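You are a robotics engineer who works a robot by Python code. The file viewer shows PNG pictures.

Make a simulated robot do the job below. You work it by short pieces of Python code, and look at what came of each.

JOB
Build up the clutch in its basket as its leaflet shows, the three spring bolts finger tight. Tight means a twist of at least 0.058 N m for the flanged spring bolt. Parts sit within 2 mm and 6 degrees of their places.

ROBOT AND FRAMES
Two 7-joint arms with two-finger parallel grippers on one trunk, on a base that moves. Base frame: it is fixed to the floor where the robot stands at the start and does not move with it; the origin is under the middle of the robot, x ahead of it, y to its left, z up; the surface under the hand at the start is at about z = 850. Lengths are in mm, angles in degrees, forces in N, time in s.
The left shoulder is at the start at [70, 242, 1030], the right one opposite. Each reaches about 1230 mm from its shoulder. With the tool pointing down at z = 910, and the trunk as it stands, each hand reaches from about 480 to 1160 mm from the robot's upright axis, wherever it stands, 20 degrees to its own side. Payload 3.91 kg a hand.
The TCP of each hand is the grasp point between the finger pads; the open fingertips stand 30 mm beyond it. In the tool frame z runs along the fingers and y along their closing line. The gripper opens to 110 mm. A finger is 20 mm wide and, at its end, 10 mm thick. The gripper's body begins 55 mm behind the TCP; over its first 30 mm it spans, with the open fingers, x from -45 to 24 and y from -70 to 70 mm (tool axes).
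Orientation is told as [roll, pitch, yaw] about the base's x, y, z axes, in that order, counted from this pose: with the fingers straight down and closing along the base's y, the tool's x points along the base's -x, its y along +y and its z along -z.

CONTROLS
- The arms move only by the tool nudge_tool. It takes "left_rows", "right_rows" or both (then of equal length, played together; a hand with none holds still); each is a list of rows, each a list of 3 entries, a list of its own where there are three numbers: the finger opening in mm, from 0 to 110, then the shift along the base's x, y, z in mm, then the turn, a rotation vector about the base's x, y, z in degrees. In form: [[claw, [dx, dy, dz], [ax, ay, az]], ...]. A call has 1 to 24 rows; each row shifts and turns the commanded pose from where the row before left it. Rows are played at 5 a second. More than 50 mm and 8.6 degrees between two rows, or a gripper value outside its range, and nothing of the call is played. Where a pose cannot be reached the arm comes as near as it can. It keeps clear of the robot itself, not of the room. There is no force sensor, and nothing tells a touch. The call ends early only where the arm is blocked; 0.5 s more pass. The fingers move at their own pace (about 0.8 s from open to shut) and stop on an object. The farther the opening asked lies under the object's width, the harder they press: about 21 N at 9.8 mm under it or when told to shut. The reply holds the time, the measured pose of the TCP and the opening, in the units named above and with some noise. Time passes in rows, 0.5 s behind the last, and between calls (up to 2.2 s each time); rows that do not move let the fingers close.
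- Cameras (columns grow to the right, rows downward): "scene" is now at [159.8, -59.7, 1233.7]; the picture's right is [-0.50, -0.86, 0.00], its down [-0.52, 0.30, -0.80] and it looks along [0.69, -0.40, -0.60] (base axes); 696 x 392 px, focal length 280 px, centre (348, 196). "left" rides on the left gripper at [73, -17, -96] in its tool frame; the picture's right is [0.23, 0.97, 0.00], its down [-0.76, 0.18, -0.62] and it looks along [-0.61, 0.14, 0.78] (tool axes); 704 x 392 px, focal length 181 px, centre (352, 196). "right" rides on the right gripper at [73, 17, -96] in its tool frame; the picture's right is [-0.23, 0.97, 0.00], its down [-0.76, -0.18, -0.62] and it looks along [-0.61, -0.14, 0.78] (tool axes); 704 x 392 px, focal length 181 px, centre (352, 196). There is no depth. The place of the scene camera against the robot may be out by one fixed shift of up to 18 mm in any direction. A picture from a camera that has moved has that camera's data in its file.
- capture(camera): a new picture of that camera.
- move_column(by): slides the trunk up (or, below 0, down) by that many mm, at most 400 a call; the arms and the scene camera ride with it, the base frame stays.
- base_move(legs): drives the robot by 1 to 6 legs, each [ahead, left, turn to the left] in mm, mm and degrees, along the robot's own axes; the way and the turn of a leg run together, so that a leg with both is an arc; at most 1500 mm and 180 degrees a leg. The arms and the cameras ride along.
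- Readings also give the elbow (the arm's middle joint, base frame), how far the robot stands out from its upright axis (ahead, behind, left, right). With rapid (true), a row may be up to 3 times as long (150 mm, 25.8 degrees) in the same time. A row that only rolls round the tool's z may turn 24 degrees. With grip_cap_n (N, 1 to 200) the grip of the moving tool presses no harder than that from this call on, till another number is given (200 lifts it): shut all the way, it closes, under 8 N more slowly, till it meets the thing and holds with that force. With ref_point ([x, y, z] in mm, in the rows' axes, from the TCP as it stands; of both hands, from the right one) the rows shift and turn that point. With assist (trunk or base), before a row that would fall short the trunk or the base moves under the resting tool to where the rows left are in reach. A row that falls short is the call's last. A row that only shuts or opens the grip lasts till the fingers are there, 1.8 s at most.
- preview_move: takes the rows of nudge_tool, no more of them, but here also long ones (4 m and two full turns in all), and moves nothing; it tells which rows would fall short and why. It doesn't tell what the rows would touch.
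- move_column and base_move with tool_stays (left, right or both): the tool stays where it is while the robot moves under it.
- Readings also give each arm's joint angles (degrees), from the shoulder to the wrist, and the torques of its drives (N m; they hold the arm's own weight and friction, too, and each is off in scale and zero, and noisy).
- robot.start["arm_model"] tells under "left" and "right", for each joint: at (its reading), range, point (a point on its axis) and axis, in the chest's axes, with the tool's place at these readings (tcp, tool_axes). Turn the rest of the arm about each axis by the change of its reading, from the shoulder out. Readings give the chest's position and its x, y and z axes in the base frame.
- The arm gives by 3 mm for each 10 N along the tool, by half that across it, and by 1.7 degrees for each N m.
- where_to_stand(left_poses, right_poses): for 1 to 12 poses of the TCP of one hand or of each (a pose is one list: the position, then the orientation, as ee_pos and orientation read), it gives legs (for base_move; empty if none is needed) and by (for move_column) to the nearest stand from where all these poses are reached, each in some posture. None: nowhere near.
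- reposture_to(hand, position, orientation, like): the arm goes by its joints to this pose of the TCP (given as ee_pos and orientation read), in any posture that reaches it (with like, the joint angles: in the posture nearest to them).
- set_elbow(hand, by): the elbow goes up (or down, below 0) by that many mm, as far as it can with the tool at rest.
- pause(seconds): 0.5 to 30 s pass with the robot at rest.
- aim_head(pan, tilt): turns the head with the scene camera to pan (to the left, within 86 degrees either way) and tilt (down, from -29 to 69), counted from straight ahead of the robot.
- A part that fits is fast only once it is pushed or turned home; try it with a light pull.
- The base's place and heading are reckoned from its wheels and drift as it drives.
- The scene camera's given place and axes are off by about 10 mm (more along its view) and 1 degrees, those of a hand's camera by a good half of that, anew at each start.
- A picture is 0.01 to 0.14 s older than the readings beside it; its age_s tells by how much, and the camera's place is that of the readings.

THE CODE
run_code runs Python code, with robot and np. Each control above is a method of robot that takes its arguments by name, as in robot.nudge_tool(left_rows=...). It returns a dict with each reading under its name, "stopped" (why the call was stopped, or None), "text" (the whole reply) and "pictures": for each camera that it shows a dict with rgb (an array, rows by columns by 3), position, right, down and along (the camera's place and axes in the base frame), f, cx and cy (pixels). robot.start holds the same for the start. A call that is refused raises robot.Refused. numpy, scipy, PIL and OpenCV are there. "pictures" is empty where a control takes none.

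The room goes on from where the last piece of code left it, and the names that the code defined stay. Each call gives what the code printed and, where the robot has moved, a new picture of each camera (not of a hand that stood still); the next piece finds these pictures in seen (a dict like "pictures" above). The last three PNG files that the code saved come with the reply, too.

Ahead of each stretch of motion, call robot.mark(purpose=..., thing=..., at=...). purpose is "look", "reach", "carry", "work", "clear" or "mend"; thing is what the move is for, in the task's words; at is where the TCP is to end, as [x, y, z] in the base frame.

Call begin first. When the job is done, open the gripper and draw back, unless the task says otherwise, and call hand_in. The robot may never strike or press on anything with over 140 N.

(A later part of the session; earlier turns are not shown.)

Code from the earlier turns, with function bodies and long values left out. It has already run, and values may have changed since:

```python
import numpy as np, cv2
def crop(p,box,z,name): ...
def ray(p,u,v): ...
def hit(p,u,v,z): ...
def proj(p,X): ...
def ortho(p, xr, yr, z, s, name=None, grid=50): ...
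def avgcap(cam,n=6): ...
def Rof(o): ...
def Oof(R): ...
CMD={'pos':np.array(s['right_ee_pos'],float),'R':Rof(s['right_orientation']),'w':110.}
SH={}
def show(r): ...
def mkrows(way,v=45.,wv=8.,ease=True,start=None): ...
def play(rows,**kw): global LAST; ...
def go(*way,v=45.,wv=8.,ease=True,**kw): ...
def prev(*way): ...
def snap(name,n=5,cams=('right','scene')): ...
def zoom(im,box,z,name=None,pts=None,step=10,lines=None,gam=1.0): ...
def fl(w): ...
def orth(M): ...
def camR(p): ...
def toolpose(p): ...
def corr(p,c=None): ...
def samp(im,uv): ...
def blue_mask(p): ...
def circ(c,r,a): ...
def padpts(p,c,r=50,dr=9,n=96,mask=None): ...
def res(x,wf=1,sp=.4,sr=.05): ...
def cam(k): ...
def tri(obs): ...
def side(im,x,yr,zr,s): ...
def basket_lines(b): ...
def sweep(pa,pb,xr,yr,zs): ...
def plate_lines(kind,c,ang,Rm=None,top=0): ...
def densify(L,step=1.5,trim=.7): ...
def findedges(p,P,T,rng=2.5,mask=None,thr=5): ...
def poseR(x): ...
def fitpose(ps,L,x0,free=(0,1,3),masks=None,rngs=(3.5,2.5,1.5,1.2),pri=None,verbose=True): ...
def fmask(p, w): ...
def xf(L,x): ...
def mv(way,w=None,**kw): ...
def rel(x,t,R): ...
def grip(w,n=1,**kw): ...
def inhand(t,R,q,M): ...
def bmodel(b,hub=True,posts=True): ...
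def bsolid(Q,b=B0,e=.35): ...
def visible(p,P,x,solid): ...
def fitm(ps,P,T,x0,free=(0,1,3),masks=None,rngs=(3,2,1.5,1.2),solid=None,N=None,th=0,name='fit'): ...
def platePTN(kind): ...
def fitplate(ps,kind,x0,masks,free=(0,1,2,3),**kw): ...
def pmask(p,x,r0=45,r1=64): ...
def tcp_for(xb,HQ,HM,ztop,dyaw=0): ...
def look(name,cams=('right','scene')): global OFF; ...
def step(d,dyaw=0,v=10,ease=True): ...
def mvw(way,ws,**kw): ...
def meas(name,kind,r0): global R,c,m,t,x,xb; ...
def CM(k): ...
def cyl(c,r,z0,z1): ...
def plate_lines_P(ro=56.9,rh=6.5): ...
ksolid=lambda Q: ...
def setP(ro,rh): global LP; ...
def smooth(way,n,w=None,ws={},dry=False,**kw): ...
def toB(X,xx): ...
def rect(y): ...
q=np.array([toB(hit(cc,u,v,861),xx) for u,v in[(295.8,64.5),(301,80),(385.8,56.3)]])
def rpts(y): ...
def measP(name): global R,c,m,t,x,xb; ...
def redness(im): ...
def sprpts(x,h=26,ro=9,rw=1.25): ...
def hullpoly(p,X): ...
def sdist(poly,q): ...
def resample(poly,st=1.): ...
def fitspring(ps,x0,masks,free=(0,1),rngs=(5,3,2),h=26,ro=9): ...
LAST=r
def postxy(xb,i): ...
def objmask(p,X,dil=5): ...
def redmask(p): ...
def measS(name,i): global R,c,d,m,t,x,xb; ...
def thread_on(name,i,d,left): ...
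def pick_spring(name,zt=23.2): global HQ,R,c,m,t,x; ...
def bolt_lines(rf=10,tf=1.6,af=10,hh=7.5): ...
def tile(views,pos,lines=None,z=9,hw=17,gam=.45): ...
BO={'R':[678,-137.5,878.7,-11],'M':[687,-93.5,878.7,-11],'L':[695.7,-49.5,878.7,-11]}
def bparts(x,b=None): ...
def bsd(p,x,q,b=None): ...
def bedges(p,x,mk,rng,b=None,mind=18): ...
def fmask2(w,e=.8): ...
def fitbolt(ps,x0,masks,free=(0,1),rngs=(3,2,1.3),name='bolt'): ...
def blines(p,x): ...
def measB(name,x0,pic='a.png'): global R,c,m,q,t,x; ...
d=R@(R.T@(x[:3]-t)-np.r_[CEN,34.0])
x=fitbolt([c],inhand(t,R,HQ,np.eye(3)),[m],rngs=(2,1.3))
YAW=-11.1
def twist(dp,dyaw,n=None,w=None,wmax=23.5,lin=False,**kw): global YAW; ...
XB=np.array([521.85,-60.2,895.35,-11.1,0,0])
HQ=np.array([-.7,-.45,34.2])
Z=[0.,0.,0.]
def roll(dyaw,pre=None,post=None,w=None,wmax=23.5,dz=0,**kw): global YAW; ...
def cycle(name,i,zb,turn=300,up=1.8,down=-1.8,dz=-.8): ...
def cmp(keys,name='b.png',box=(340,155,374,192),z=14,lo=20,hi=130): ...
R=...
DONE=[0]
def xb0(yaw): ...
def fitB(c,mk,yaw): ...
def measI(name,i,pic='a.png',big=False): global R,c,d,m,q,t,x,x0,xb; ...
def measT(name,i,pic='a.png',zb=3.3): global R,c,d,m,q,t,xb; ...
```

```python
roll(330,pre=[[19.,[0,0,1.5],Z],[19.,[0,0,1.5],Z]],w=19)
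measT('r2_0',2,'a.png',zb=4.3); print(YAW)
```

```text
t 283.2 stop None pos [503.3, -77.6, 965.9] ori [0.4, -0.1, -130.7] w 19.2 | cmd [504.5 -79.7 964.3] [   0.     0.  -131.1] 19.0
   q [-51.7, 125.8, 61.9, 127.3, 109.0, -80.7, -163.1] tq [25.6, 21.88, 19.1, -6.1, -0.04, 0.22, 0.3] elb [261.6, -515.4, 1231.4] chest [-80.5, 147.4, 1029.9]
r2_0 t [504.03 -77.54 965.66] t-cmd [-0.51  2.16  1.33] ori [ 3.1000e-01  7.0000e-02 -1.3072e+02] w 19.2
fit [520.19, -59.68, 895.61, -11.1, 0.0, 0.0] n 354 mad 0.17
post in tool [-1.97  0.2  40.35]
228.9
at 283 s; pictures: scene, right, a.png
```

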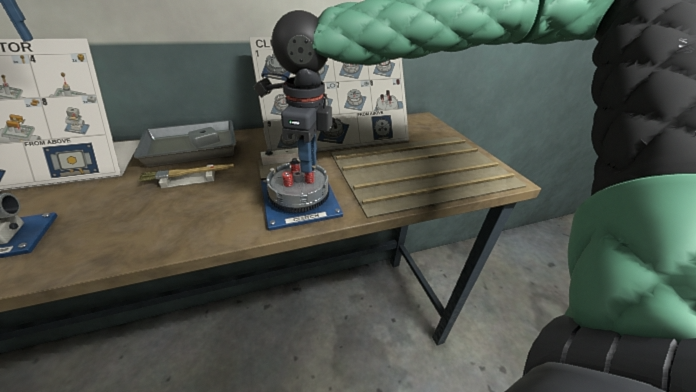

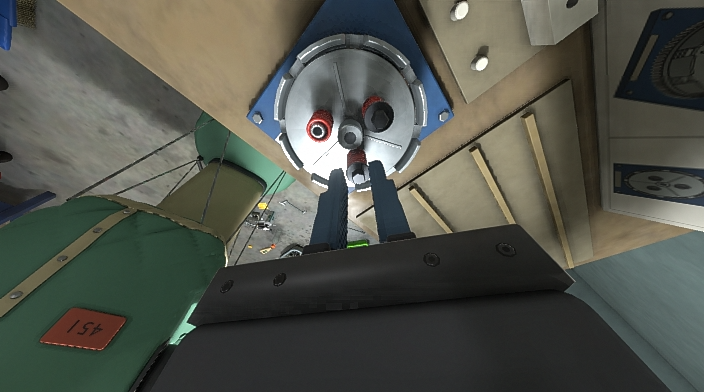

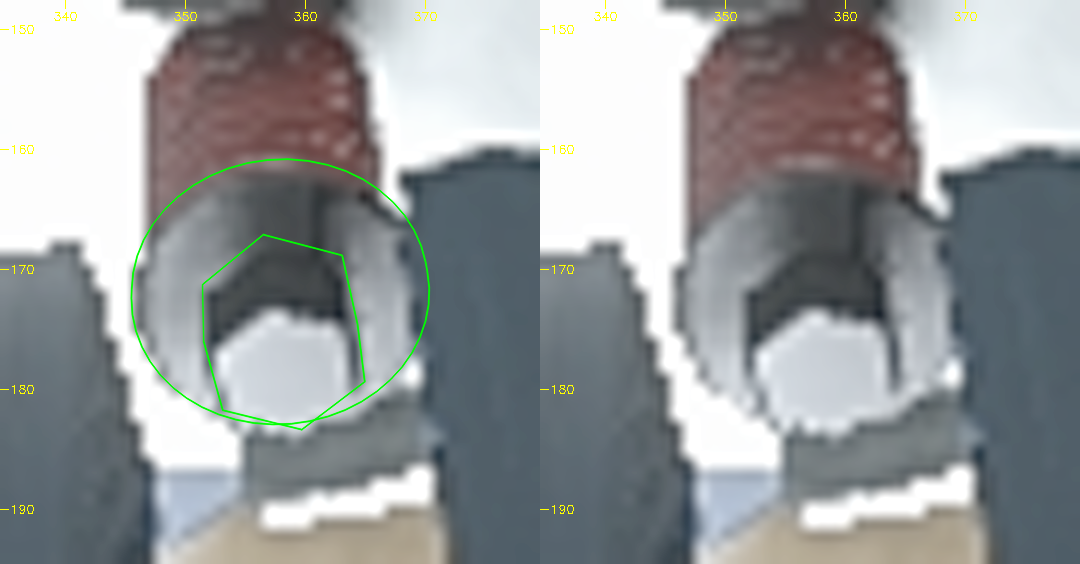

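```python
print(list(SH.keys())[-45:])
import io,contextlib
def headh(key,i,yaw,done,seedv=None):
    global DONE
    S=SH[key]; c=corr(S['rc']); t=S['t']; R=S['R']; w=S['r']['right_width']; m=fmask(S['rc'],w)
    x0=np.r_[postxy(xb0(yaw),i)+[0,0,3],0,0,0]; mb=objmask(c,np.concatenate(bparts(x0)),9)
    D=DONE; DONE=done
    with contextlib.redirect_stdout(io.StringIO()): xb=fitB(c,m|redmask(c)|mb,yaw)
    DONE=D
    P=postxy(xb,i); g=c['rgb'].astype(float).mean(2)
    # near edge of the bright top face: dark->bright step along v, near the middle columns
    u0,v0=proj(c,[P+[0,0,10.5]])[0]
    G=cv2.resize(g[150:200,340:380].astype(np.float32),None,fx=8,fy=8,interpolation=cv2.INTER_CUBIC)
    T=lambda u,v:(int((u-340+.5)*8),int((v-150+.5)*8))
    a,b=T(u0,v0); top=np.median(G[b-12:b+12,a-12:a+12]); vs=[]
    for du in np.arange(-3.5,3.6,.5):
        col=G[:b,a+int(du*8)]; dark=col[-90:].min(); k=np.where(col<(top+dark)/2)[0][-1]; vs.append((k+.5)/8-.5+150)
    v=np.mean(vs)
    # model: near edge 5.0 mm toward the camera from the axis (mean over the hex)
    dirc=np.array(c['position'])-P; dirc[2]=0; dirc/=np.linalg.norm(dirc)
    hs=np.linspace(4,20,161); vv=proj(c,[P+dirc*4.7+[0,0,h] for h in hs])[:,1]
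    h=np.interp(v,vv,hs); print(key,'edge v %.2f head top %.2f flange top %.2f'%(v,h,h-7.9),'post in tool',(R.T@(P-t)).round(2),'w',w); return h-7.9
for k,y in(('t4_2',223.9),('t4_3',223.9),('t5_0',188.9),('t5_1',188.9)): headh(k,0,y,[])
for k in('bR7','bR8','r2_0'): headh(k,2,228.9,[0])
```

```text
['srf', 'srg', 'ba', 'bb', 'bc', 'bd', 'be', 'bf', 'bg', 'bh', 'bi', 'bj', 'bk', 'bl', 'bm', 'bn', 'bo', 'bp0', 'bp1', 'bp2', 't4_0', 't4_1', 't4_2', 't4_3', 't4_4', 't4_5', 't5_0', 't5_1', 't5_2', 't5_3', 't6_0', 't6_1', 't6_2', 't6_3', 'bR0', 'bR1', 'bR2', 'bR3', 'bR4', 'bR5', 'bR6', 'bR7', 'bR8', 'r1', 'r2_0']
t4_2 edge v 172.50 head top 12.32 flange top 4.42 post in tool [-0.82 -0.37 39.77] w 19.3
t4_3 edge v 173.85 head top 12.25 flange top 4.35 post in tool [-0.23 -0.41 36.84] w 10.2
t5_0 edge v 171.11 head top 11.50 flange top 3.60 post in tool [-0.11 -0.27 39.81] w 19.4
t5_1 edge v 174.14 head top 11.61 flange top 3.71 post in tool [-0.26 -0.45 35.86] w 10.2
bR7 edge v 170.41 head top 16.42 flange top 8.52 post in tool [-0.67 -0.49 46.84] w 10.3
bR8 edge v 174.16 head top 14.37 flange top 6.47 post in tool [-0.59 -0.32 39.13] w 10.3
r2_0 edge v 173.99 head top 13.60 flange top 5.70 post in tool [-1.97  0.2  40.34] w 19.2
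at 283 s; pictures: none, as the robot has not moved
```

```python
def regrip(zb):
    dl=R@np.array([q[0]+.55,q[1]+.45,0]); n_=np.linalg.norm(dl); print('off',dl.round(2))
    assert n_<2.3
    dl=dl*(.55 if n_>.6 else 0); dzz=float(np.clip(-(q[2]-(zb+34.4)),-3.6,0))
    play([[19.,[float(dl[0]),float(dl[1]),dzz*.6],Z],[12.,[0,0,dzz*.4],Z],[0.,Z,Z],[0.,Z,Z],[0.,Z,Z]])
def stroke(name,i,zb,done,turn=330,back=True):
    regrip(zb); print('w after grip',LAST['right_width'])
    assert 8.6<LAST['right_width']<10.9
    roll(-turn,wmax=21,dz=-.6*turn/330)
    measT(name+'a',i,'b.png',zb=zb-.8)
    if back:
        roll(turn,pre=[[19.,[0,0,1.5],Z],[19.,[0,0,1.5],Z]],w=19)
        measT(name+'b',i,'a.png',zb=zb-.8); return headh(name+'b',i,YAW,done)
robot.mark(purpose='work',thing='flanged spring bolt',at=[504,-79,962])
stroke('r2',2,3.9,[0])
```

```text
off [-0.43 -1.5   0.  ]
t 284.7 stop None pos [503.3, -77.9, 963.6] ori [0.3, -0.2, -130.7] w 10.3 | cmd [504.3 -80.5 962.3] [   0.     0.  -131.1] 0.0
   q [-51.8, 125.8, 61.8, 127.3, 108.9, -80.6, -163.2] tq [25.27, 22.2, 17.84, -7.38, 0.14, 0.32, 0.01] elb [256.1, -515.0, 1228.9] chest [-80.6, 147.5, 1029.9]
w after grip 10.3
t 288.6 stop None pos [503.8, -78.7, 962.2] ori [0.1, 0.0, -100.8] w 10.3 | cmd [504.3 -80.5 961.7] [   0.     0.  -101.1] 0.0
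   q [-31.9, 137.3, 36.4, 127.4, 119.1, -63.4, 159.1] tq [25.52, 24.71, 19.09, -8.36, 0.56, 0.55, 0.04] elb [224.2, -442.8, 1363.5] chest [-80.2, 147.6, 1030.0]
r2a t [503.7  -78.44 961.8 ] t-cmd [-0.6   2.09  0.13] ori [ 7.0000e-02 -2.0000e-02 -1.0098e+02] w 10.3
fit [519.97, -60.43, 894.75, -11.1, 0.0, 0.0] n 373 mad 0.21
post in tool [-1.69 -0.55 37.35]
t 292.7 stop None pos [503.0, -78.2, 967.0] ori [-0.1, 0.0, -130.5] w 19.4 | cmd [504.3 -80.5 964.7] [   0.     0.  -131.1] 19.0
   q [-51.2, 125.8, 61.6, 127.2, 109.6, -80.6, -163.6] tq [26.17, 21.76, 18.61, -7.44, -0.06, 0.42, 0.37] elb [254.5, -514.2, 1230.1] chest [-81.0, 148.1, 1028.4]
r2b t [502.97 -77.74 965.94] t-cmd [-1.33  2.8   1.27] ori [-6.0000e-02  3.0000e-02 -1.3059e+02] w 19.4
fit [519.91, -59.33, 894.71, -11.1, 0.0, 0.0] n 366 mad 0.17
post in tool [-1.02  0.7  41.53]
r2b edge v 171.30 head top 12.50 flange top 4.60 post in tool [-1.02  0.7  41.53] w 19.4
at 293 s; pictures: scene, b.png, a.png
```

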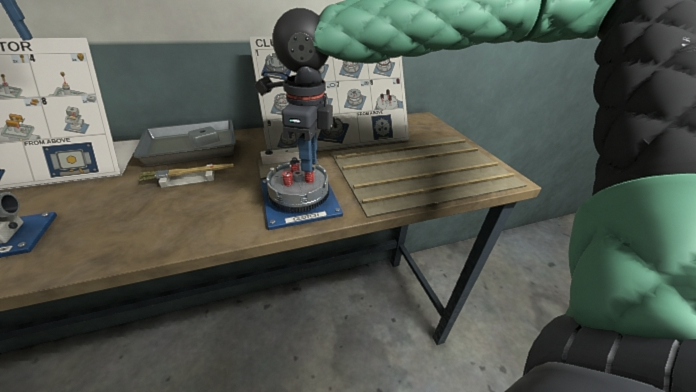

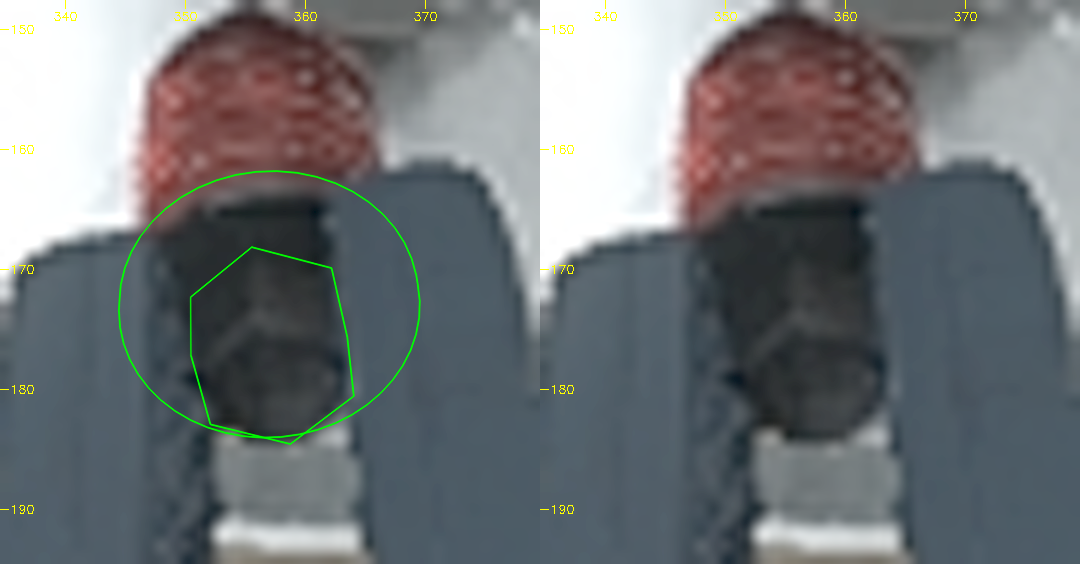

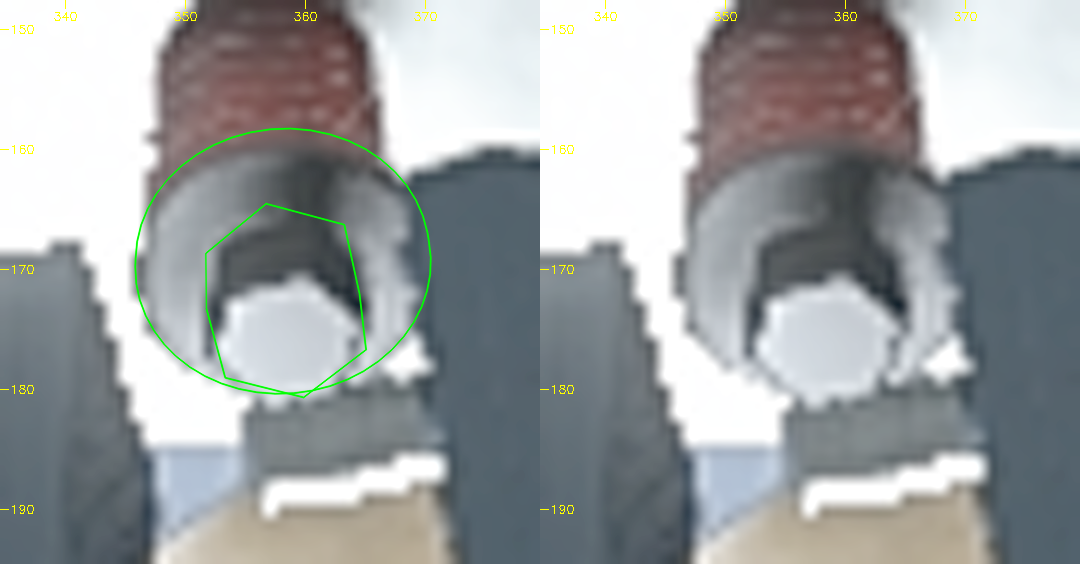

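```python
stroke('r3',2,2.9,[0])
```

```text
off [ 0.57 -1.1  -0.  ]
t 294.1 stop None pos [503.5, -80.4, 963.9] ori [0.3, 0.1, -130.4] w 9.1 | cmd [504.6 -81.1 961.1] [   0.     0.  -131.1] 0.0
   q [-51.2, 125.6, 61.3, 127.5, 109.0, -80.4, -163.5] tq [25.2, 22.49, 18.18, -6.65, -0.27, 0.24, 0.29] elb [257.3, -514.9, 1234.0] chest [-80.9, 148.2, 1028.4]
w after grip 9.1
t 297.9 stop None pos [503.1, -79.7, 963.1] ori [0.1, -0.4, -100.9] w 9.1 | cmd [504.6 -81.1 960.5] [   0.     0.  -101.1] 0.0
   q [-30.6, 138.6, 34.5, 127.3, 120.2, -62.1, 158.0] tq [25.45, 24.48, 18.51, -10.66, 0.4, 1.37, -0.19] elb [218.7, -437.5, 1377.5] chest [-81.5, 147.1, 1028.9]
r3a t [503.15 -79.81 962.55] t-cmd [-1.47  1.33  2.08] ori [   0.11   -0.34 -100.97] w 9.1
fit [519.74, -60.36, 895.64, -11.1, 0.0, 0.0] n 369 mad 0.21
post in tool [-1.000e-02 -5.400e-01  3.722e+01]
t 301.9 stop None pos [503.4, -78.5, 965.9] ori [0.2, 0.0, -130.5] w 19.1 | cmd [504.6 -81.1 963.5] [   0.     0.  -131.1] 19.0
   q [-50.4, 126.1, 60.4, 127.2, 109.6, -80.0, -163.8] tq [25.4, 21.96, 17.95, -7.71, -0.08, 0.39, 0.23] elb [255.3, -512.7, 1234.8] chest [-81.1, 146.7, 1030.8]
r3b t [503.43 -78.87 965.83] t-cmd [-1.19  2.27  2.35] ori [ 3.0000e-02 -5.0000e-02 -1.3061e+02] w 19.1
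fit [519.6, -59.58, 895.29, -11.1, 0.0, 0.0] n 370 mad 0.19
post in tool [-0.79 -0.53 40.84]
r3b edge v 171.42 head top 11.86 flange top 3.96 post in tool [-0.79 -0.53 40.84] w 19.1
at 302 s; pictures: scene, b.png, a.png
```

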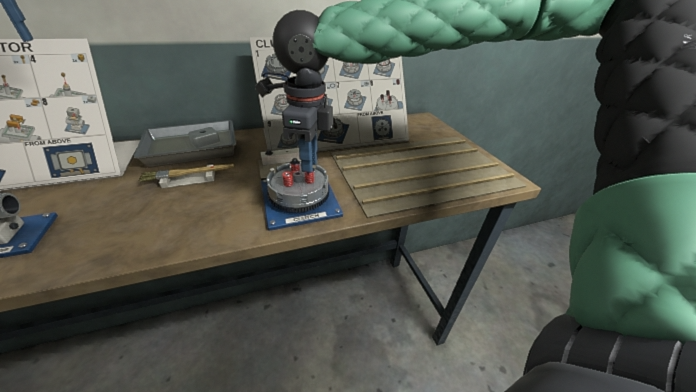

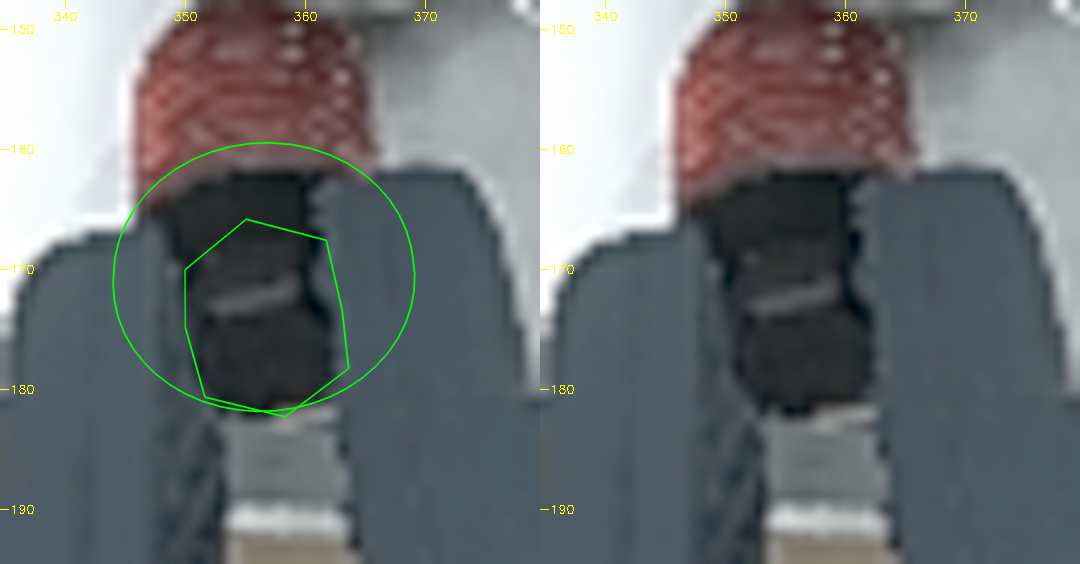

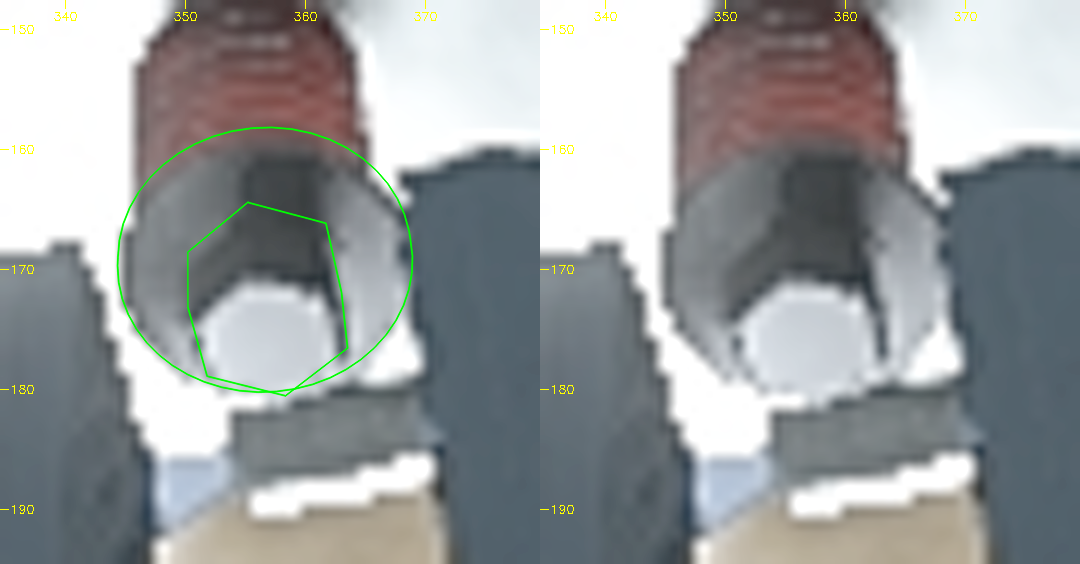

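```python
stroke('r4',2,2.0,[0],back=False)
```

```text
off [-0.22 -0.13  0.  ]
t 303.1 stop None pos [503.1, -78.4, 962.7] ori [0.2, 0.0, -130.6] w 10.2 | cmd [504.6 -81.1 959.9] [   0.     0.  -131.1] 0.0
   q [-50.6, 126.1, 60.1, 127.3, 109.3, -79.7, -163.6] tq [24.47, 21.15, 18.32, -8.05, -0.31, 0.33, 0.02] elb [258.9, -510.8, 1236.7] chest [-81.1, 146.7, 1030.8]
w after grip 10.2
t 307.5 stop None pos [504.6, -79.4, 960.8] ori [-0.1, -0.1, -100.5] w 10.2 | cmd [504.6 -81.1 959.3] [   0.     0.  -101.1] 0.0
   q [-31.4, 137.8, 35.5, 127.3, 119.6, -62.8, 158.0] tq [27.5, 25.48, 20.69, -12.81, -0.21, 1.32, 0.28] elb [218.8, -440.8, 1367.5] chest [-80.9, 147.6, 1029.2]
r4a t [504.31 -79.47 961.1 ] t-cmd [-0.31  1.67  1.83] ori [-1.0000e-02 -8.0000e-02 -1.0044e+02] w 10.2
fit [520.76, -60.45, 895.53, -11.1, 0.0, 0.0] n 377 mad 0.22
post in tool [-0.63 -0.53 35.88]
at 308 s; pictures: scene, right, b.png
```

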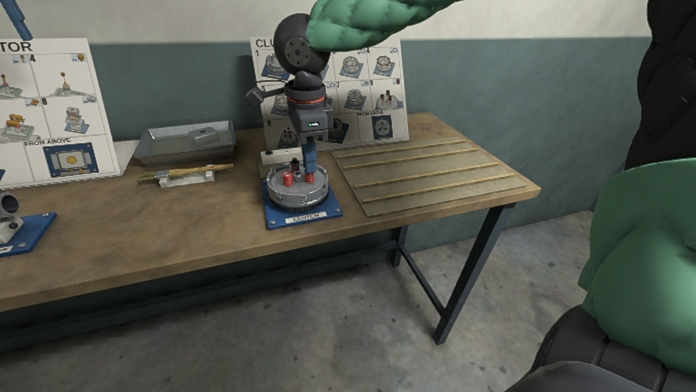

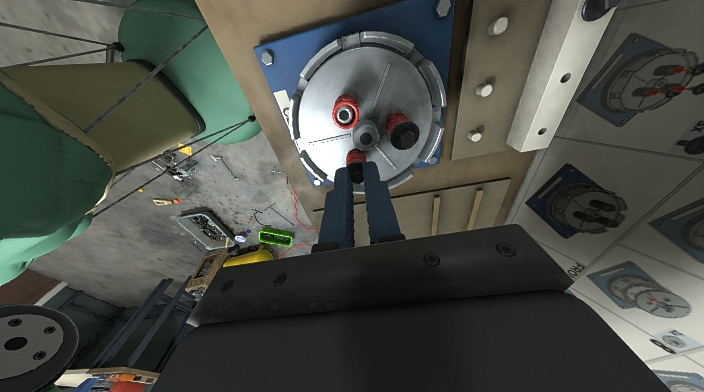

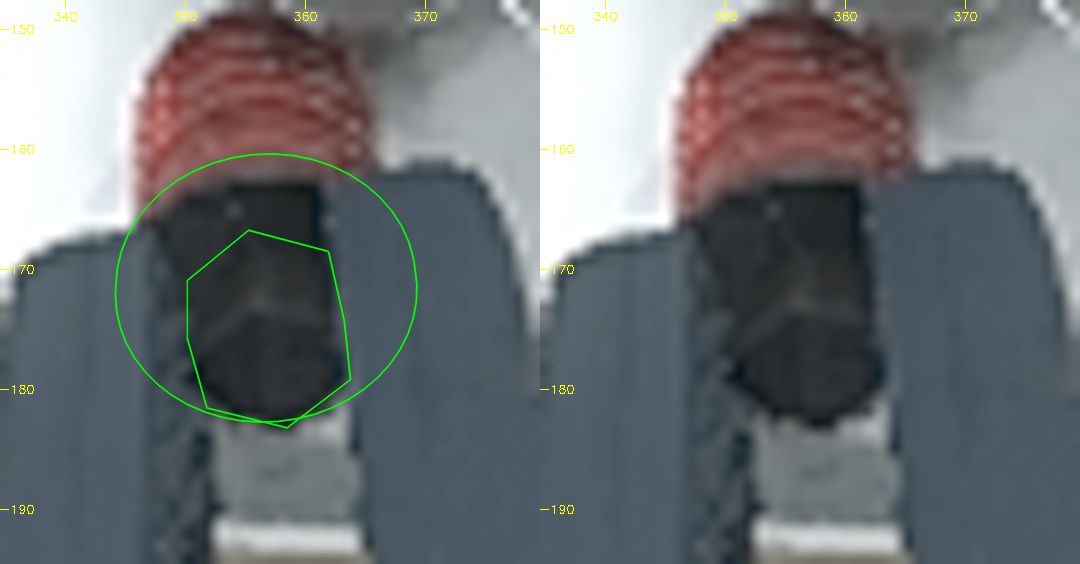

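```python
roll(330,pre=[[19.,[0,0,1.5],Z],[19.,[0,0,1.5],Z]],w=19)
measT('r4b',2,'a.png',zb=1.2); headh('r4b',2,YAW,[0])
```

```text
t 312.1 stop None pos [503.2, -78.9, 965.5] ori [0.1, -0.4, -130.6] w 19.3 | cmd [504.6 -81.1 962.3] [   0.     0.  -131.1] 19.0
   q [-50.9, 125.9, 61.3, 127.2, 109.6, -80.7, -163.5] tq [25.73, 21.9, 18.89, -6.54, -0.32, 0.37, 0.23] elb [254.3, -515.6, 1231.2] chest [-80.6, 147.0, 1028.0]
r4b t [502.82 -78.79 965.26] t-cmd [-1.8   2.35  2.98] ori [ 1.0000e-01 -3.5000e-01 -1.3073e+02] w 19.3
fit [519.63, -59.77, 895.36, -11.1, 0.0, 0.0] n 361 mad 0.17
post in tool [-0.37  0.08 40.2 ]
r4b edge v 170.55 head top 10.73 flange top 2.83 post in tool [-0.37  0.09 40.2 ] w 19.3
at 312 s; pictures: scene, right, a.png
```

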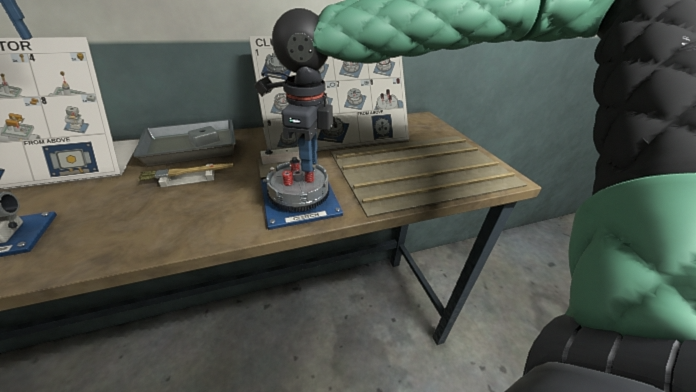

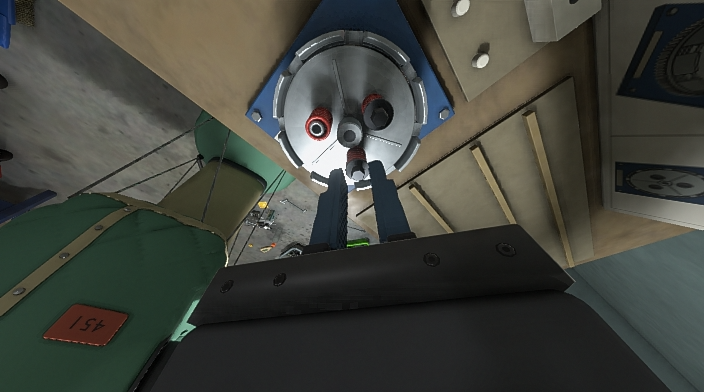

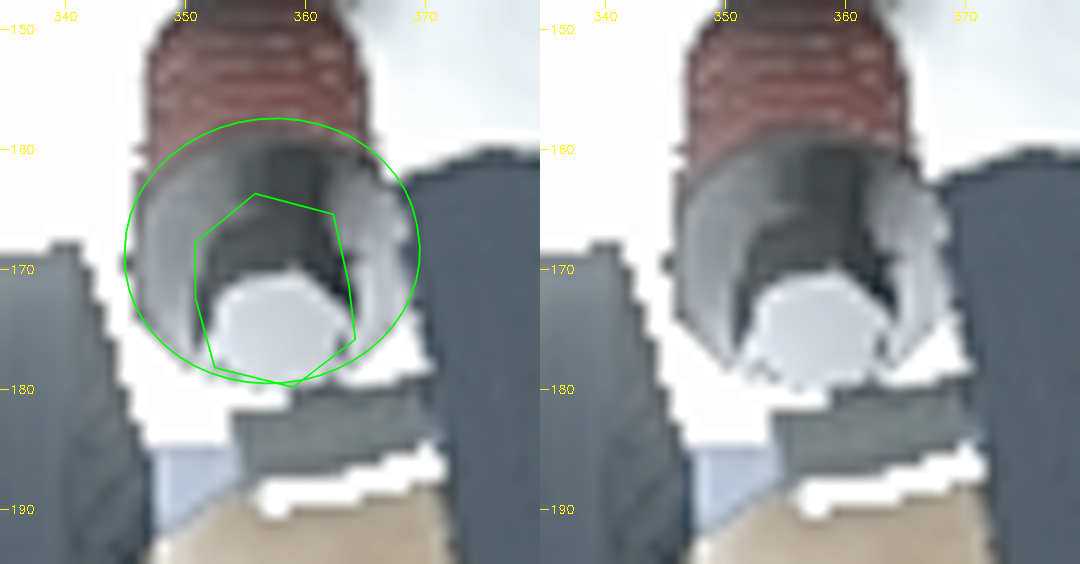

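```python
regrip(1.2); measT('r5_0',2,'a.png',zb=1.2)
assert 8.6<LAST['right_width']<10.9
roll(-210,wmax=18,dz=-.2); measT('r5_1',2,'a.png',zb=1.0)
roll(-30,wmax=12); measT('r5_2',2,'a.png',zb=1.0); print(YAW)
cmp(['r5_0','r5_1','r5_2'],'c.png',lo=0,hi=110)
```

```text
off [ 0.52 -0.21 -0.  ]
t 313.7 stop None pos [503.0, -79.1, 961.3] ori [0.5, -0.2, -130.7] w 9.0 | cmd [504.6 -81.1 958.7] [   0.     0.  -131.1] 0.0
   q [-51.0, 125.9, 61.0, 127.5, 108.9, -80.4, -163.2] tq [25.18, 21.32, 19.96, -5.66, 0.39, 0.23, 0.14] elb [259.1, -513.0, 1229.7] chest [-80.2, 146.9, 1028.0]
r5_0 t [502.64 -79.61 961.45] t-cmd [-1.98  1.53  2.77] ori [   0.41   -0.16 -130.78] w 9.0
fit [519.32, -60.2, 895.17, -11.1, 0.0, 0.0] n 351 mad 0.19
post in tool [-0.31 -0.45 36.57]
t 316.7 stop None pos [503.3, -78.9, 960.8] ori [0.2, 0.0, 19.2] w 10.1 | cmd [504.6 -81.1 958.5] [ 0.   0.  18.9] 0.0
   q [-34.1, 135.1, 39.3, 127.4, 117.3, -65.5, 40.3] tq [24.88, 25.24, 18.02, -6.55, 0.79, 0.68, 0.25] elb [226.2, -459.0, 1345.6] chest [-81.1, 147.4, 1030.5]
r5_1 t [503.48 -79.05 960.52] t-cmd [-1.14  2.09  2.05] ori [1.600e-01 1.000e-02 1.905e+01] w 10.1
fit [521.91, -59.66, 894.55, -11.1, 0.0, 0.0] n 367 mad 0.2
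post in tool [-1.2  -0.73 36.27]
t 318.0 stop None pos [503.1, -78.7, 960.9] ori [0.4, -0.1, -10.7] w 9.4 | cmd [504.6 -81.1 958.5] [  0.    0.  -11.1] 0.0
   q [-33.3, 135.6, 38.2, 127.5, 117.9, -64.5, 69.6] tq [25.2, 26.41, 17.65, -9.43, -0.24, 0.21, 0.22] elb [226.0, -457.4, 1352.4] chest [-81.5, 147.8, 1030.5]
r5_2 t [503.5  -78.54 960.68] t-cmd [-1.12  2.6   2.21] ori [  0.39   0.02 -10.85] w 9.4
fit [522.1, -59.76, 894.63, -11.1, 0.0, 0.0] n 390 mad 0.21
post in tool [-1.65 -0.76 36.35]
-11.099999999999994
at 318 s; pictures: scene, right, a.png, c.png
```

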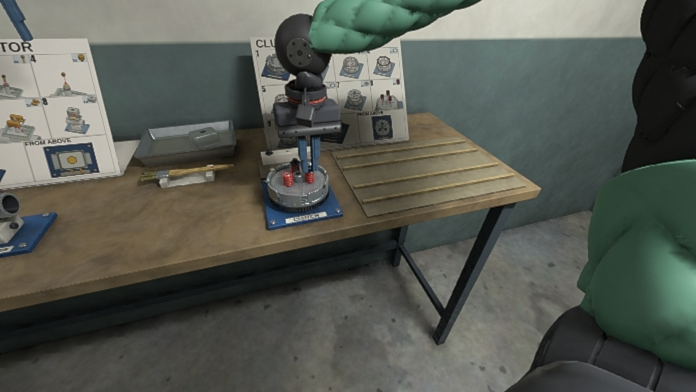

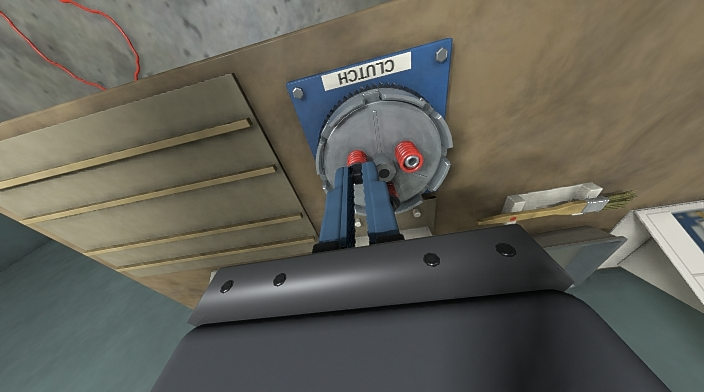

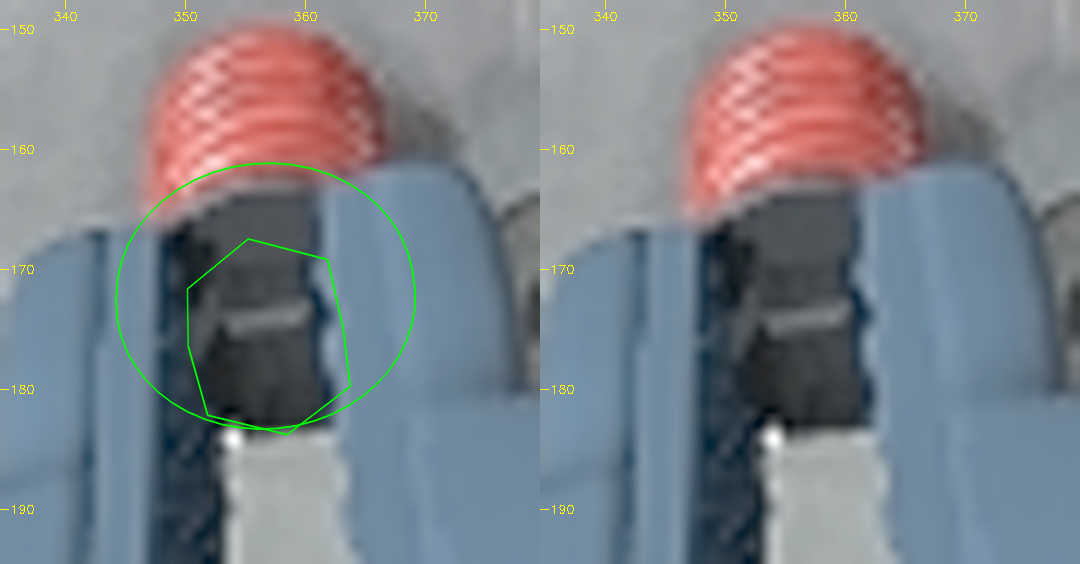

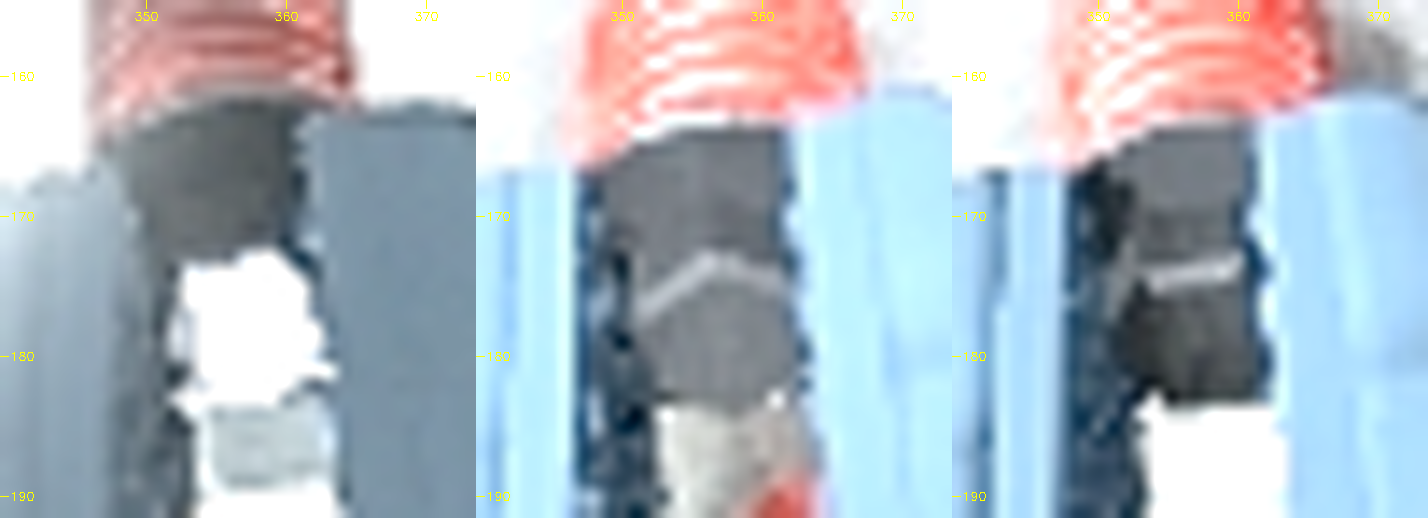

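```python
DONE=[0,2]
OFF=np.array([-.6,1.0,2.0])
bL=np.array(BO['L'][:3])+[.9,.1,0]
tgt=np.array([bL[0]-.6,bL[1]+.6,922.5])
robot.mark(purpose='clear',thing='flanged spring bolt',at=[506,-78,982])
play([[20.,Z,Z],[20.,[0,0,3.],Z],[20.,[0,0,9.],Z]])
measT('r5_3',2,'b.png',zb=1.2)
robot.mark(purpose='reach',thing='flanged spring bolt',at=[float(tgt[0]),float(tgt[1]),912.5])
smooth([((516,-77,984),-11.1),((570,-68,988),-11.1),((655,-55,975),-11.1),((tgt[0]-2,tgt[1],940),-11.1),(tgt,-11.1)],12)
measB('bL0',[bL[0],bL[1],bL[2],-11.1])
```

```text
t 319.3 stop None pos [503.4, -78.9, 972.6] ori [0.4, 0.1, -10.8] w 20.3 | cmd [504.6 -81.1 970.5] [  0.    0.  -11.1] 20.0
   q [-32.6, 135.7, 38.7, 127.0, 119.2, -65.6, 69.0] tq [24.34, 24.75, 17.13, -9.68, -0.08, 0.28, 0.21] elb [220.0, -455.2, 1354.9] chest [-80.5, 147.9, 1029.8]
r5_3 t [503.18 -78.92 972.96] t-cmd [-1.44  2.22  2.48] ori [  0.27   0.16 -10.76] w 20.3
fit [521.78, -61.05, 895.17, -11.1, 0.0, 0.0] n 394 mad 0.21
post in tool [-1.94 -1.63 48.07]
t 322.7 stop None pos [696.7, -47.5, 922.1] ori [0.4, 0.2, -10.8] w 20.3 | cmd [697.4 -50.2 920.5] [  0.    0.  -11.1] 20.0
   q [-52.6, 144.2, 48.1, 102.0, 117.0, -68.2, 60.7] tq [35.09, 13.35, 19.52, -8.3, 0.03, 0.3, 0.11] elb [355.1, -388.2, 1290.1] chest [-79.0, 147.7, 1030.1]
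bL0 t [696.67 -47.84 922.37] t-cmd [-0.7   2.33  1.87] ori [  0.23   0.15 -10.83] w 20.3
bolt [696.88, -49.28, 878.05, -11.1, 0.0, 0.0] n 83 mad 0.08
  in tool [-0.59 -1.55 44.31] rel rpy [-0.23 -0.15 -0.27]
at 323 s; pictures: scene, right, b.png, a.png
```

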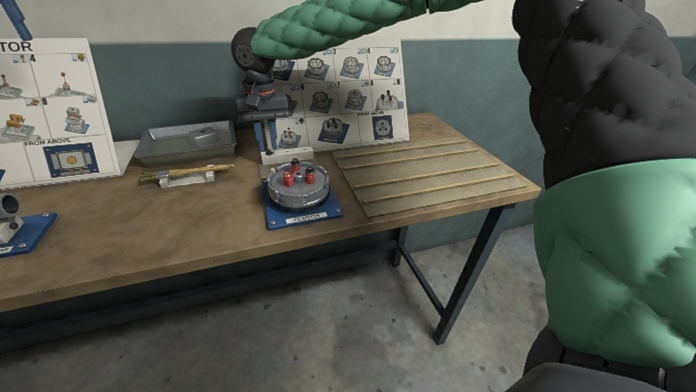

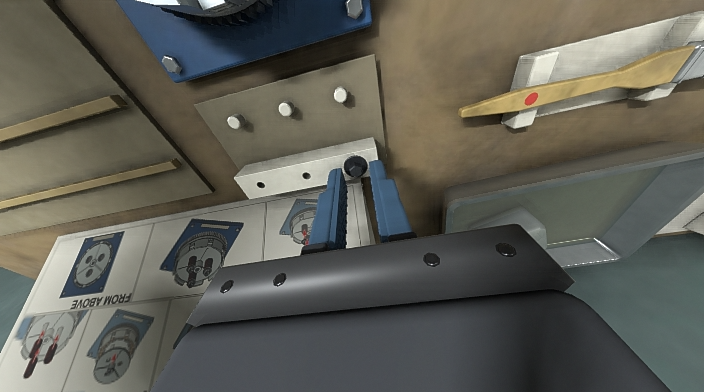

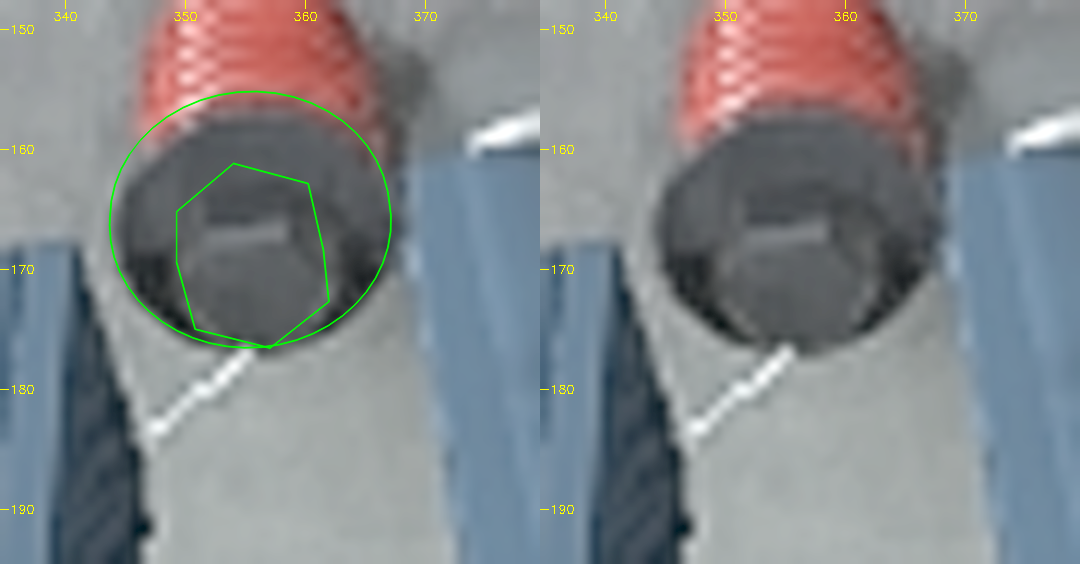

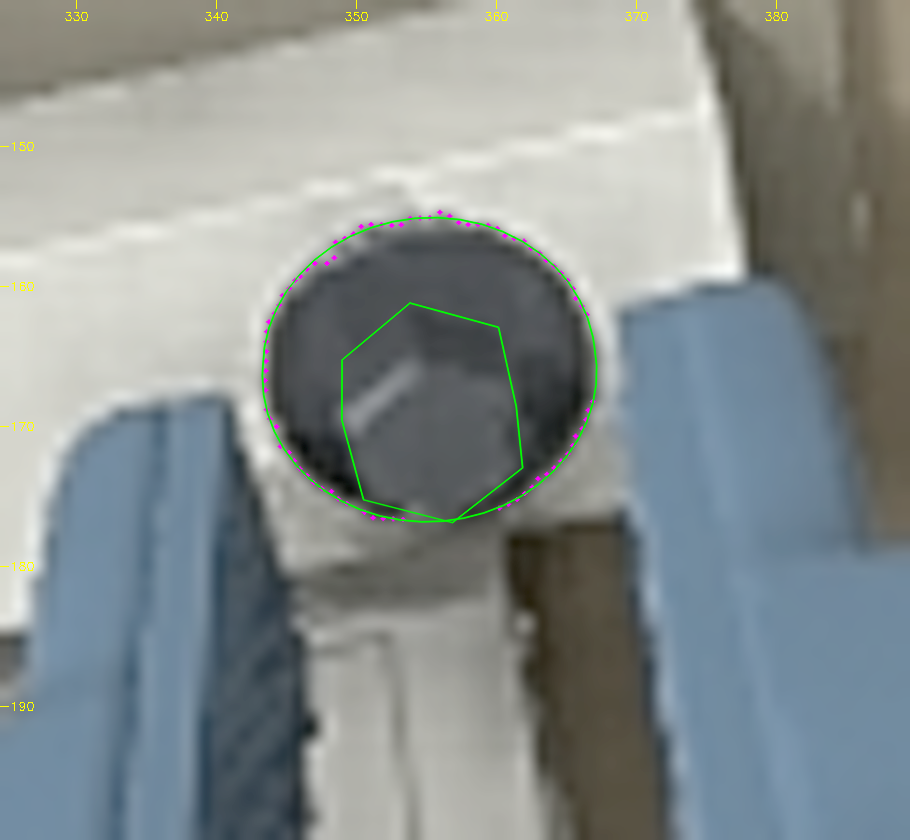

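```python
dl=R@(np.array(q)-[-.6,-.55,34.1]); print(dl)
play([[17.,[float(a*k) for a in dl],Z] for k in(.35,.4,.25)])
measB('bL1',x[:4])
```

```text
[ -0.21273003  -0.93539324 -10.21482062]
t 323.8 stop None pos [695.3, -49.7, 913.1] ori [0.3, 0.0, -10.8] w 17.2 | cmd [697.2 -51.1 910.3] [  0.    0.  -11.1] 17.0
   q [-53.1, 144.3, 47.7, 102.3, 116.3, -67.3, 61.0] tq [35.66, 15.58, 18.65, -9.23, -0.11, 0.39, 0.17] elb [357.8, -386.9, 1283.6] chest [-79.1, 147.7, 1030.1]
bL1 t [695.88 -49.63 913.44] t-cmd [-1.28  1.49  3.16] ori [  0.1    0.07 -10.77] w 17.2
bolt [697.67, -50.56, 878.05, -11.1, 0.0, 0.0] n 42 mad 0.15
  in tool [-1.98 -0.65 35.38] rel rpy [-0.1  -0.07 -0.33]
at 324 s; pictures: scene, right, a.png
```

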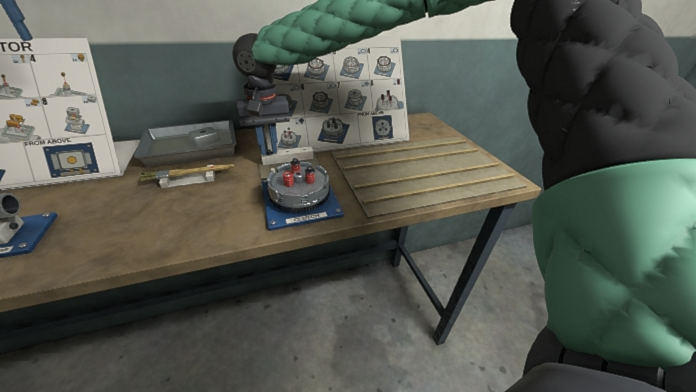

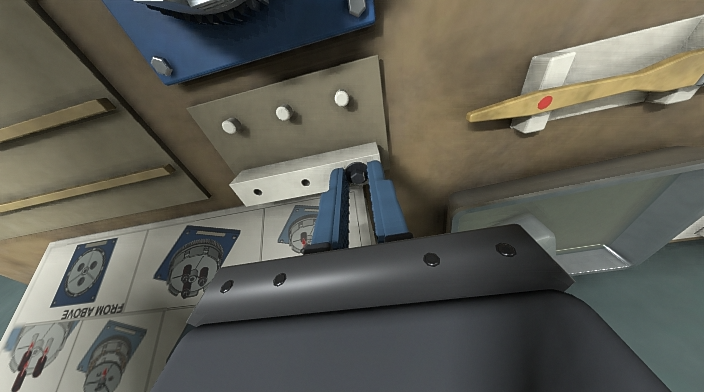

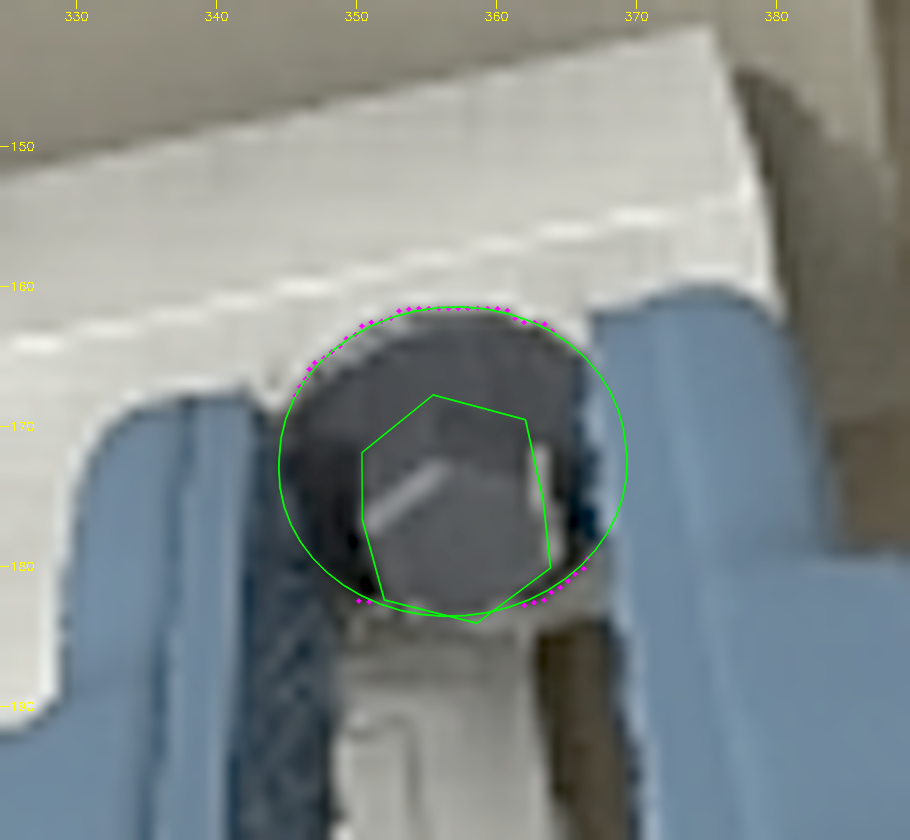

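```python
dl=R@(np.array(q)-[-.6,-.55,34.1])*.65; print(dl)
play([[13.,[float(dl[0]),float(dl[1]),float(dl[2])],Z]]+[[0.,Z,Z]]*4)
measB('bL2',x[:4],'b.png'); qL=np.array(q)
P1=postxy(XB,1); print(P1)
if 9.8<LAST['right_width']<10.9:
    robot.mark(purpose='carry',thing='flanged spring bolt',at=[float(P1[0]),float(P1[1]),964.5])
    p0=CMD['pos']+OFF
    smooth([(p0+[0,0,18],-11.1),(p0+[-1,0,36],-11.1),((665,-44,982),-11.1),((600,-34,992),-11.1)],10)
    c,t,R,m=look('bL3'); x0=inhand(t,R,HQ,np.eye(3))
    zoom(c,(325,135,390,200),14,'a.png',lines=blines(c,x0),gam=.6)
```

```text
[ 0.87056134 -0.22997898 -0.83481001]
t 325.0 stop None pos [697.0, -50.7, 912.6] ori [0.3, 0.1, -10.8] w 10.1 | cmd [698.  -51.3 909.5] [  0.    0.  -11.1] 0.0
   q [-53.1, 144.3, 47.7, 102.2, 116.4, -67.4, 60.9] tq [35.61, 15.06, 18.67, -9.01, -0.22, 0.32, 0.15] elb [356.8, -389.2, 1282.0] chest [-79.0, 147.7, 1030.1]
bL2 t [697.22 -49.65 912.38] t-cmd [-0.81  1.69  2.93] ori [  0.15   0.08 -10.8 ] w 10.1
bolt [698.03, -50.78, 878.05, -11.1, 0.0, 0.0] n 18 mad 0.15
  in tool [-1.06 -1.05 34.32] rel rpy [-0.15 -0.08 -0.3 ]
[513.42814713 -35.60178067 925.05      ]
t 327.4 stop None pos [600.4, -32.5, 993.1] ori [0.3, 0.1, -10.8] w 10.1 | cmd [600.6 -35.  990. ] [  0.    0.  -11.1] 0.0
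   q [-43.7, 140.5, 49.6, 113.6, 119.5, -71.3, 67.4] tq [30.54, 19.11, 18.51, -9.9, -0.05, 0.24, 0.33] elb [296.9, -417.6, 1330.7] chest [-80.0, 146.9, 1029.6]
bL3 t [601.   -32.26 992.99] t-cmd [0.4  2.74 2.99] ori [  0.16   0.06 -10.74] w 10.1
at 327 s; pictures: scene, right, b.png, a.png
```

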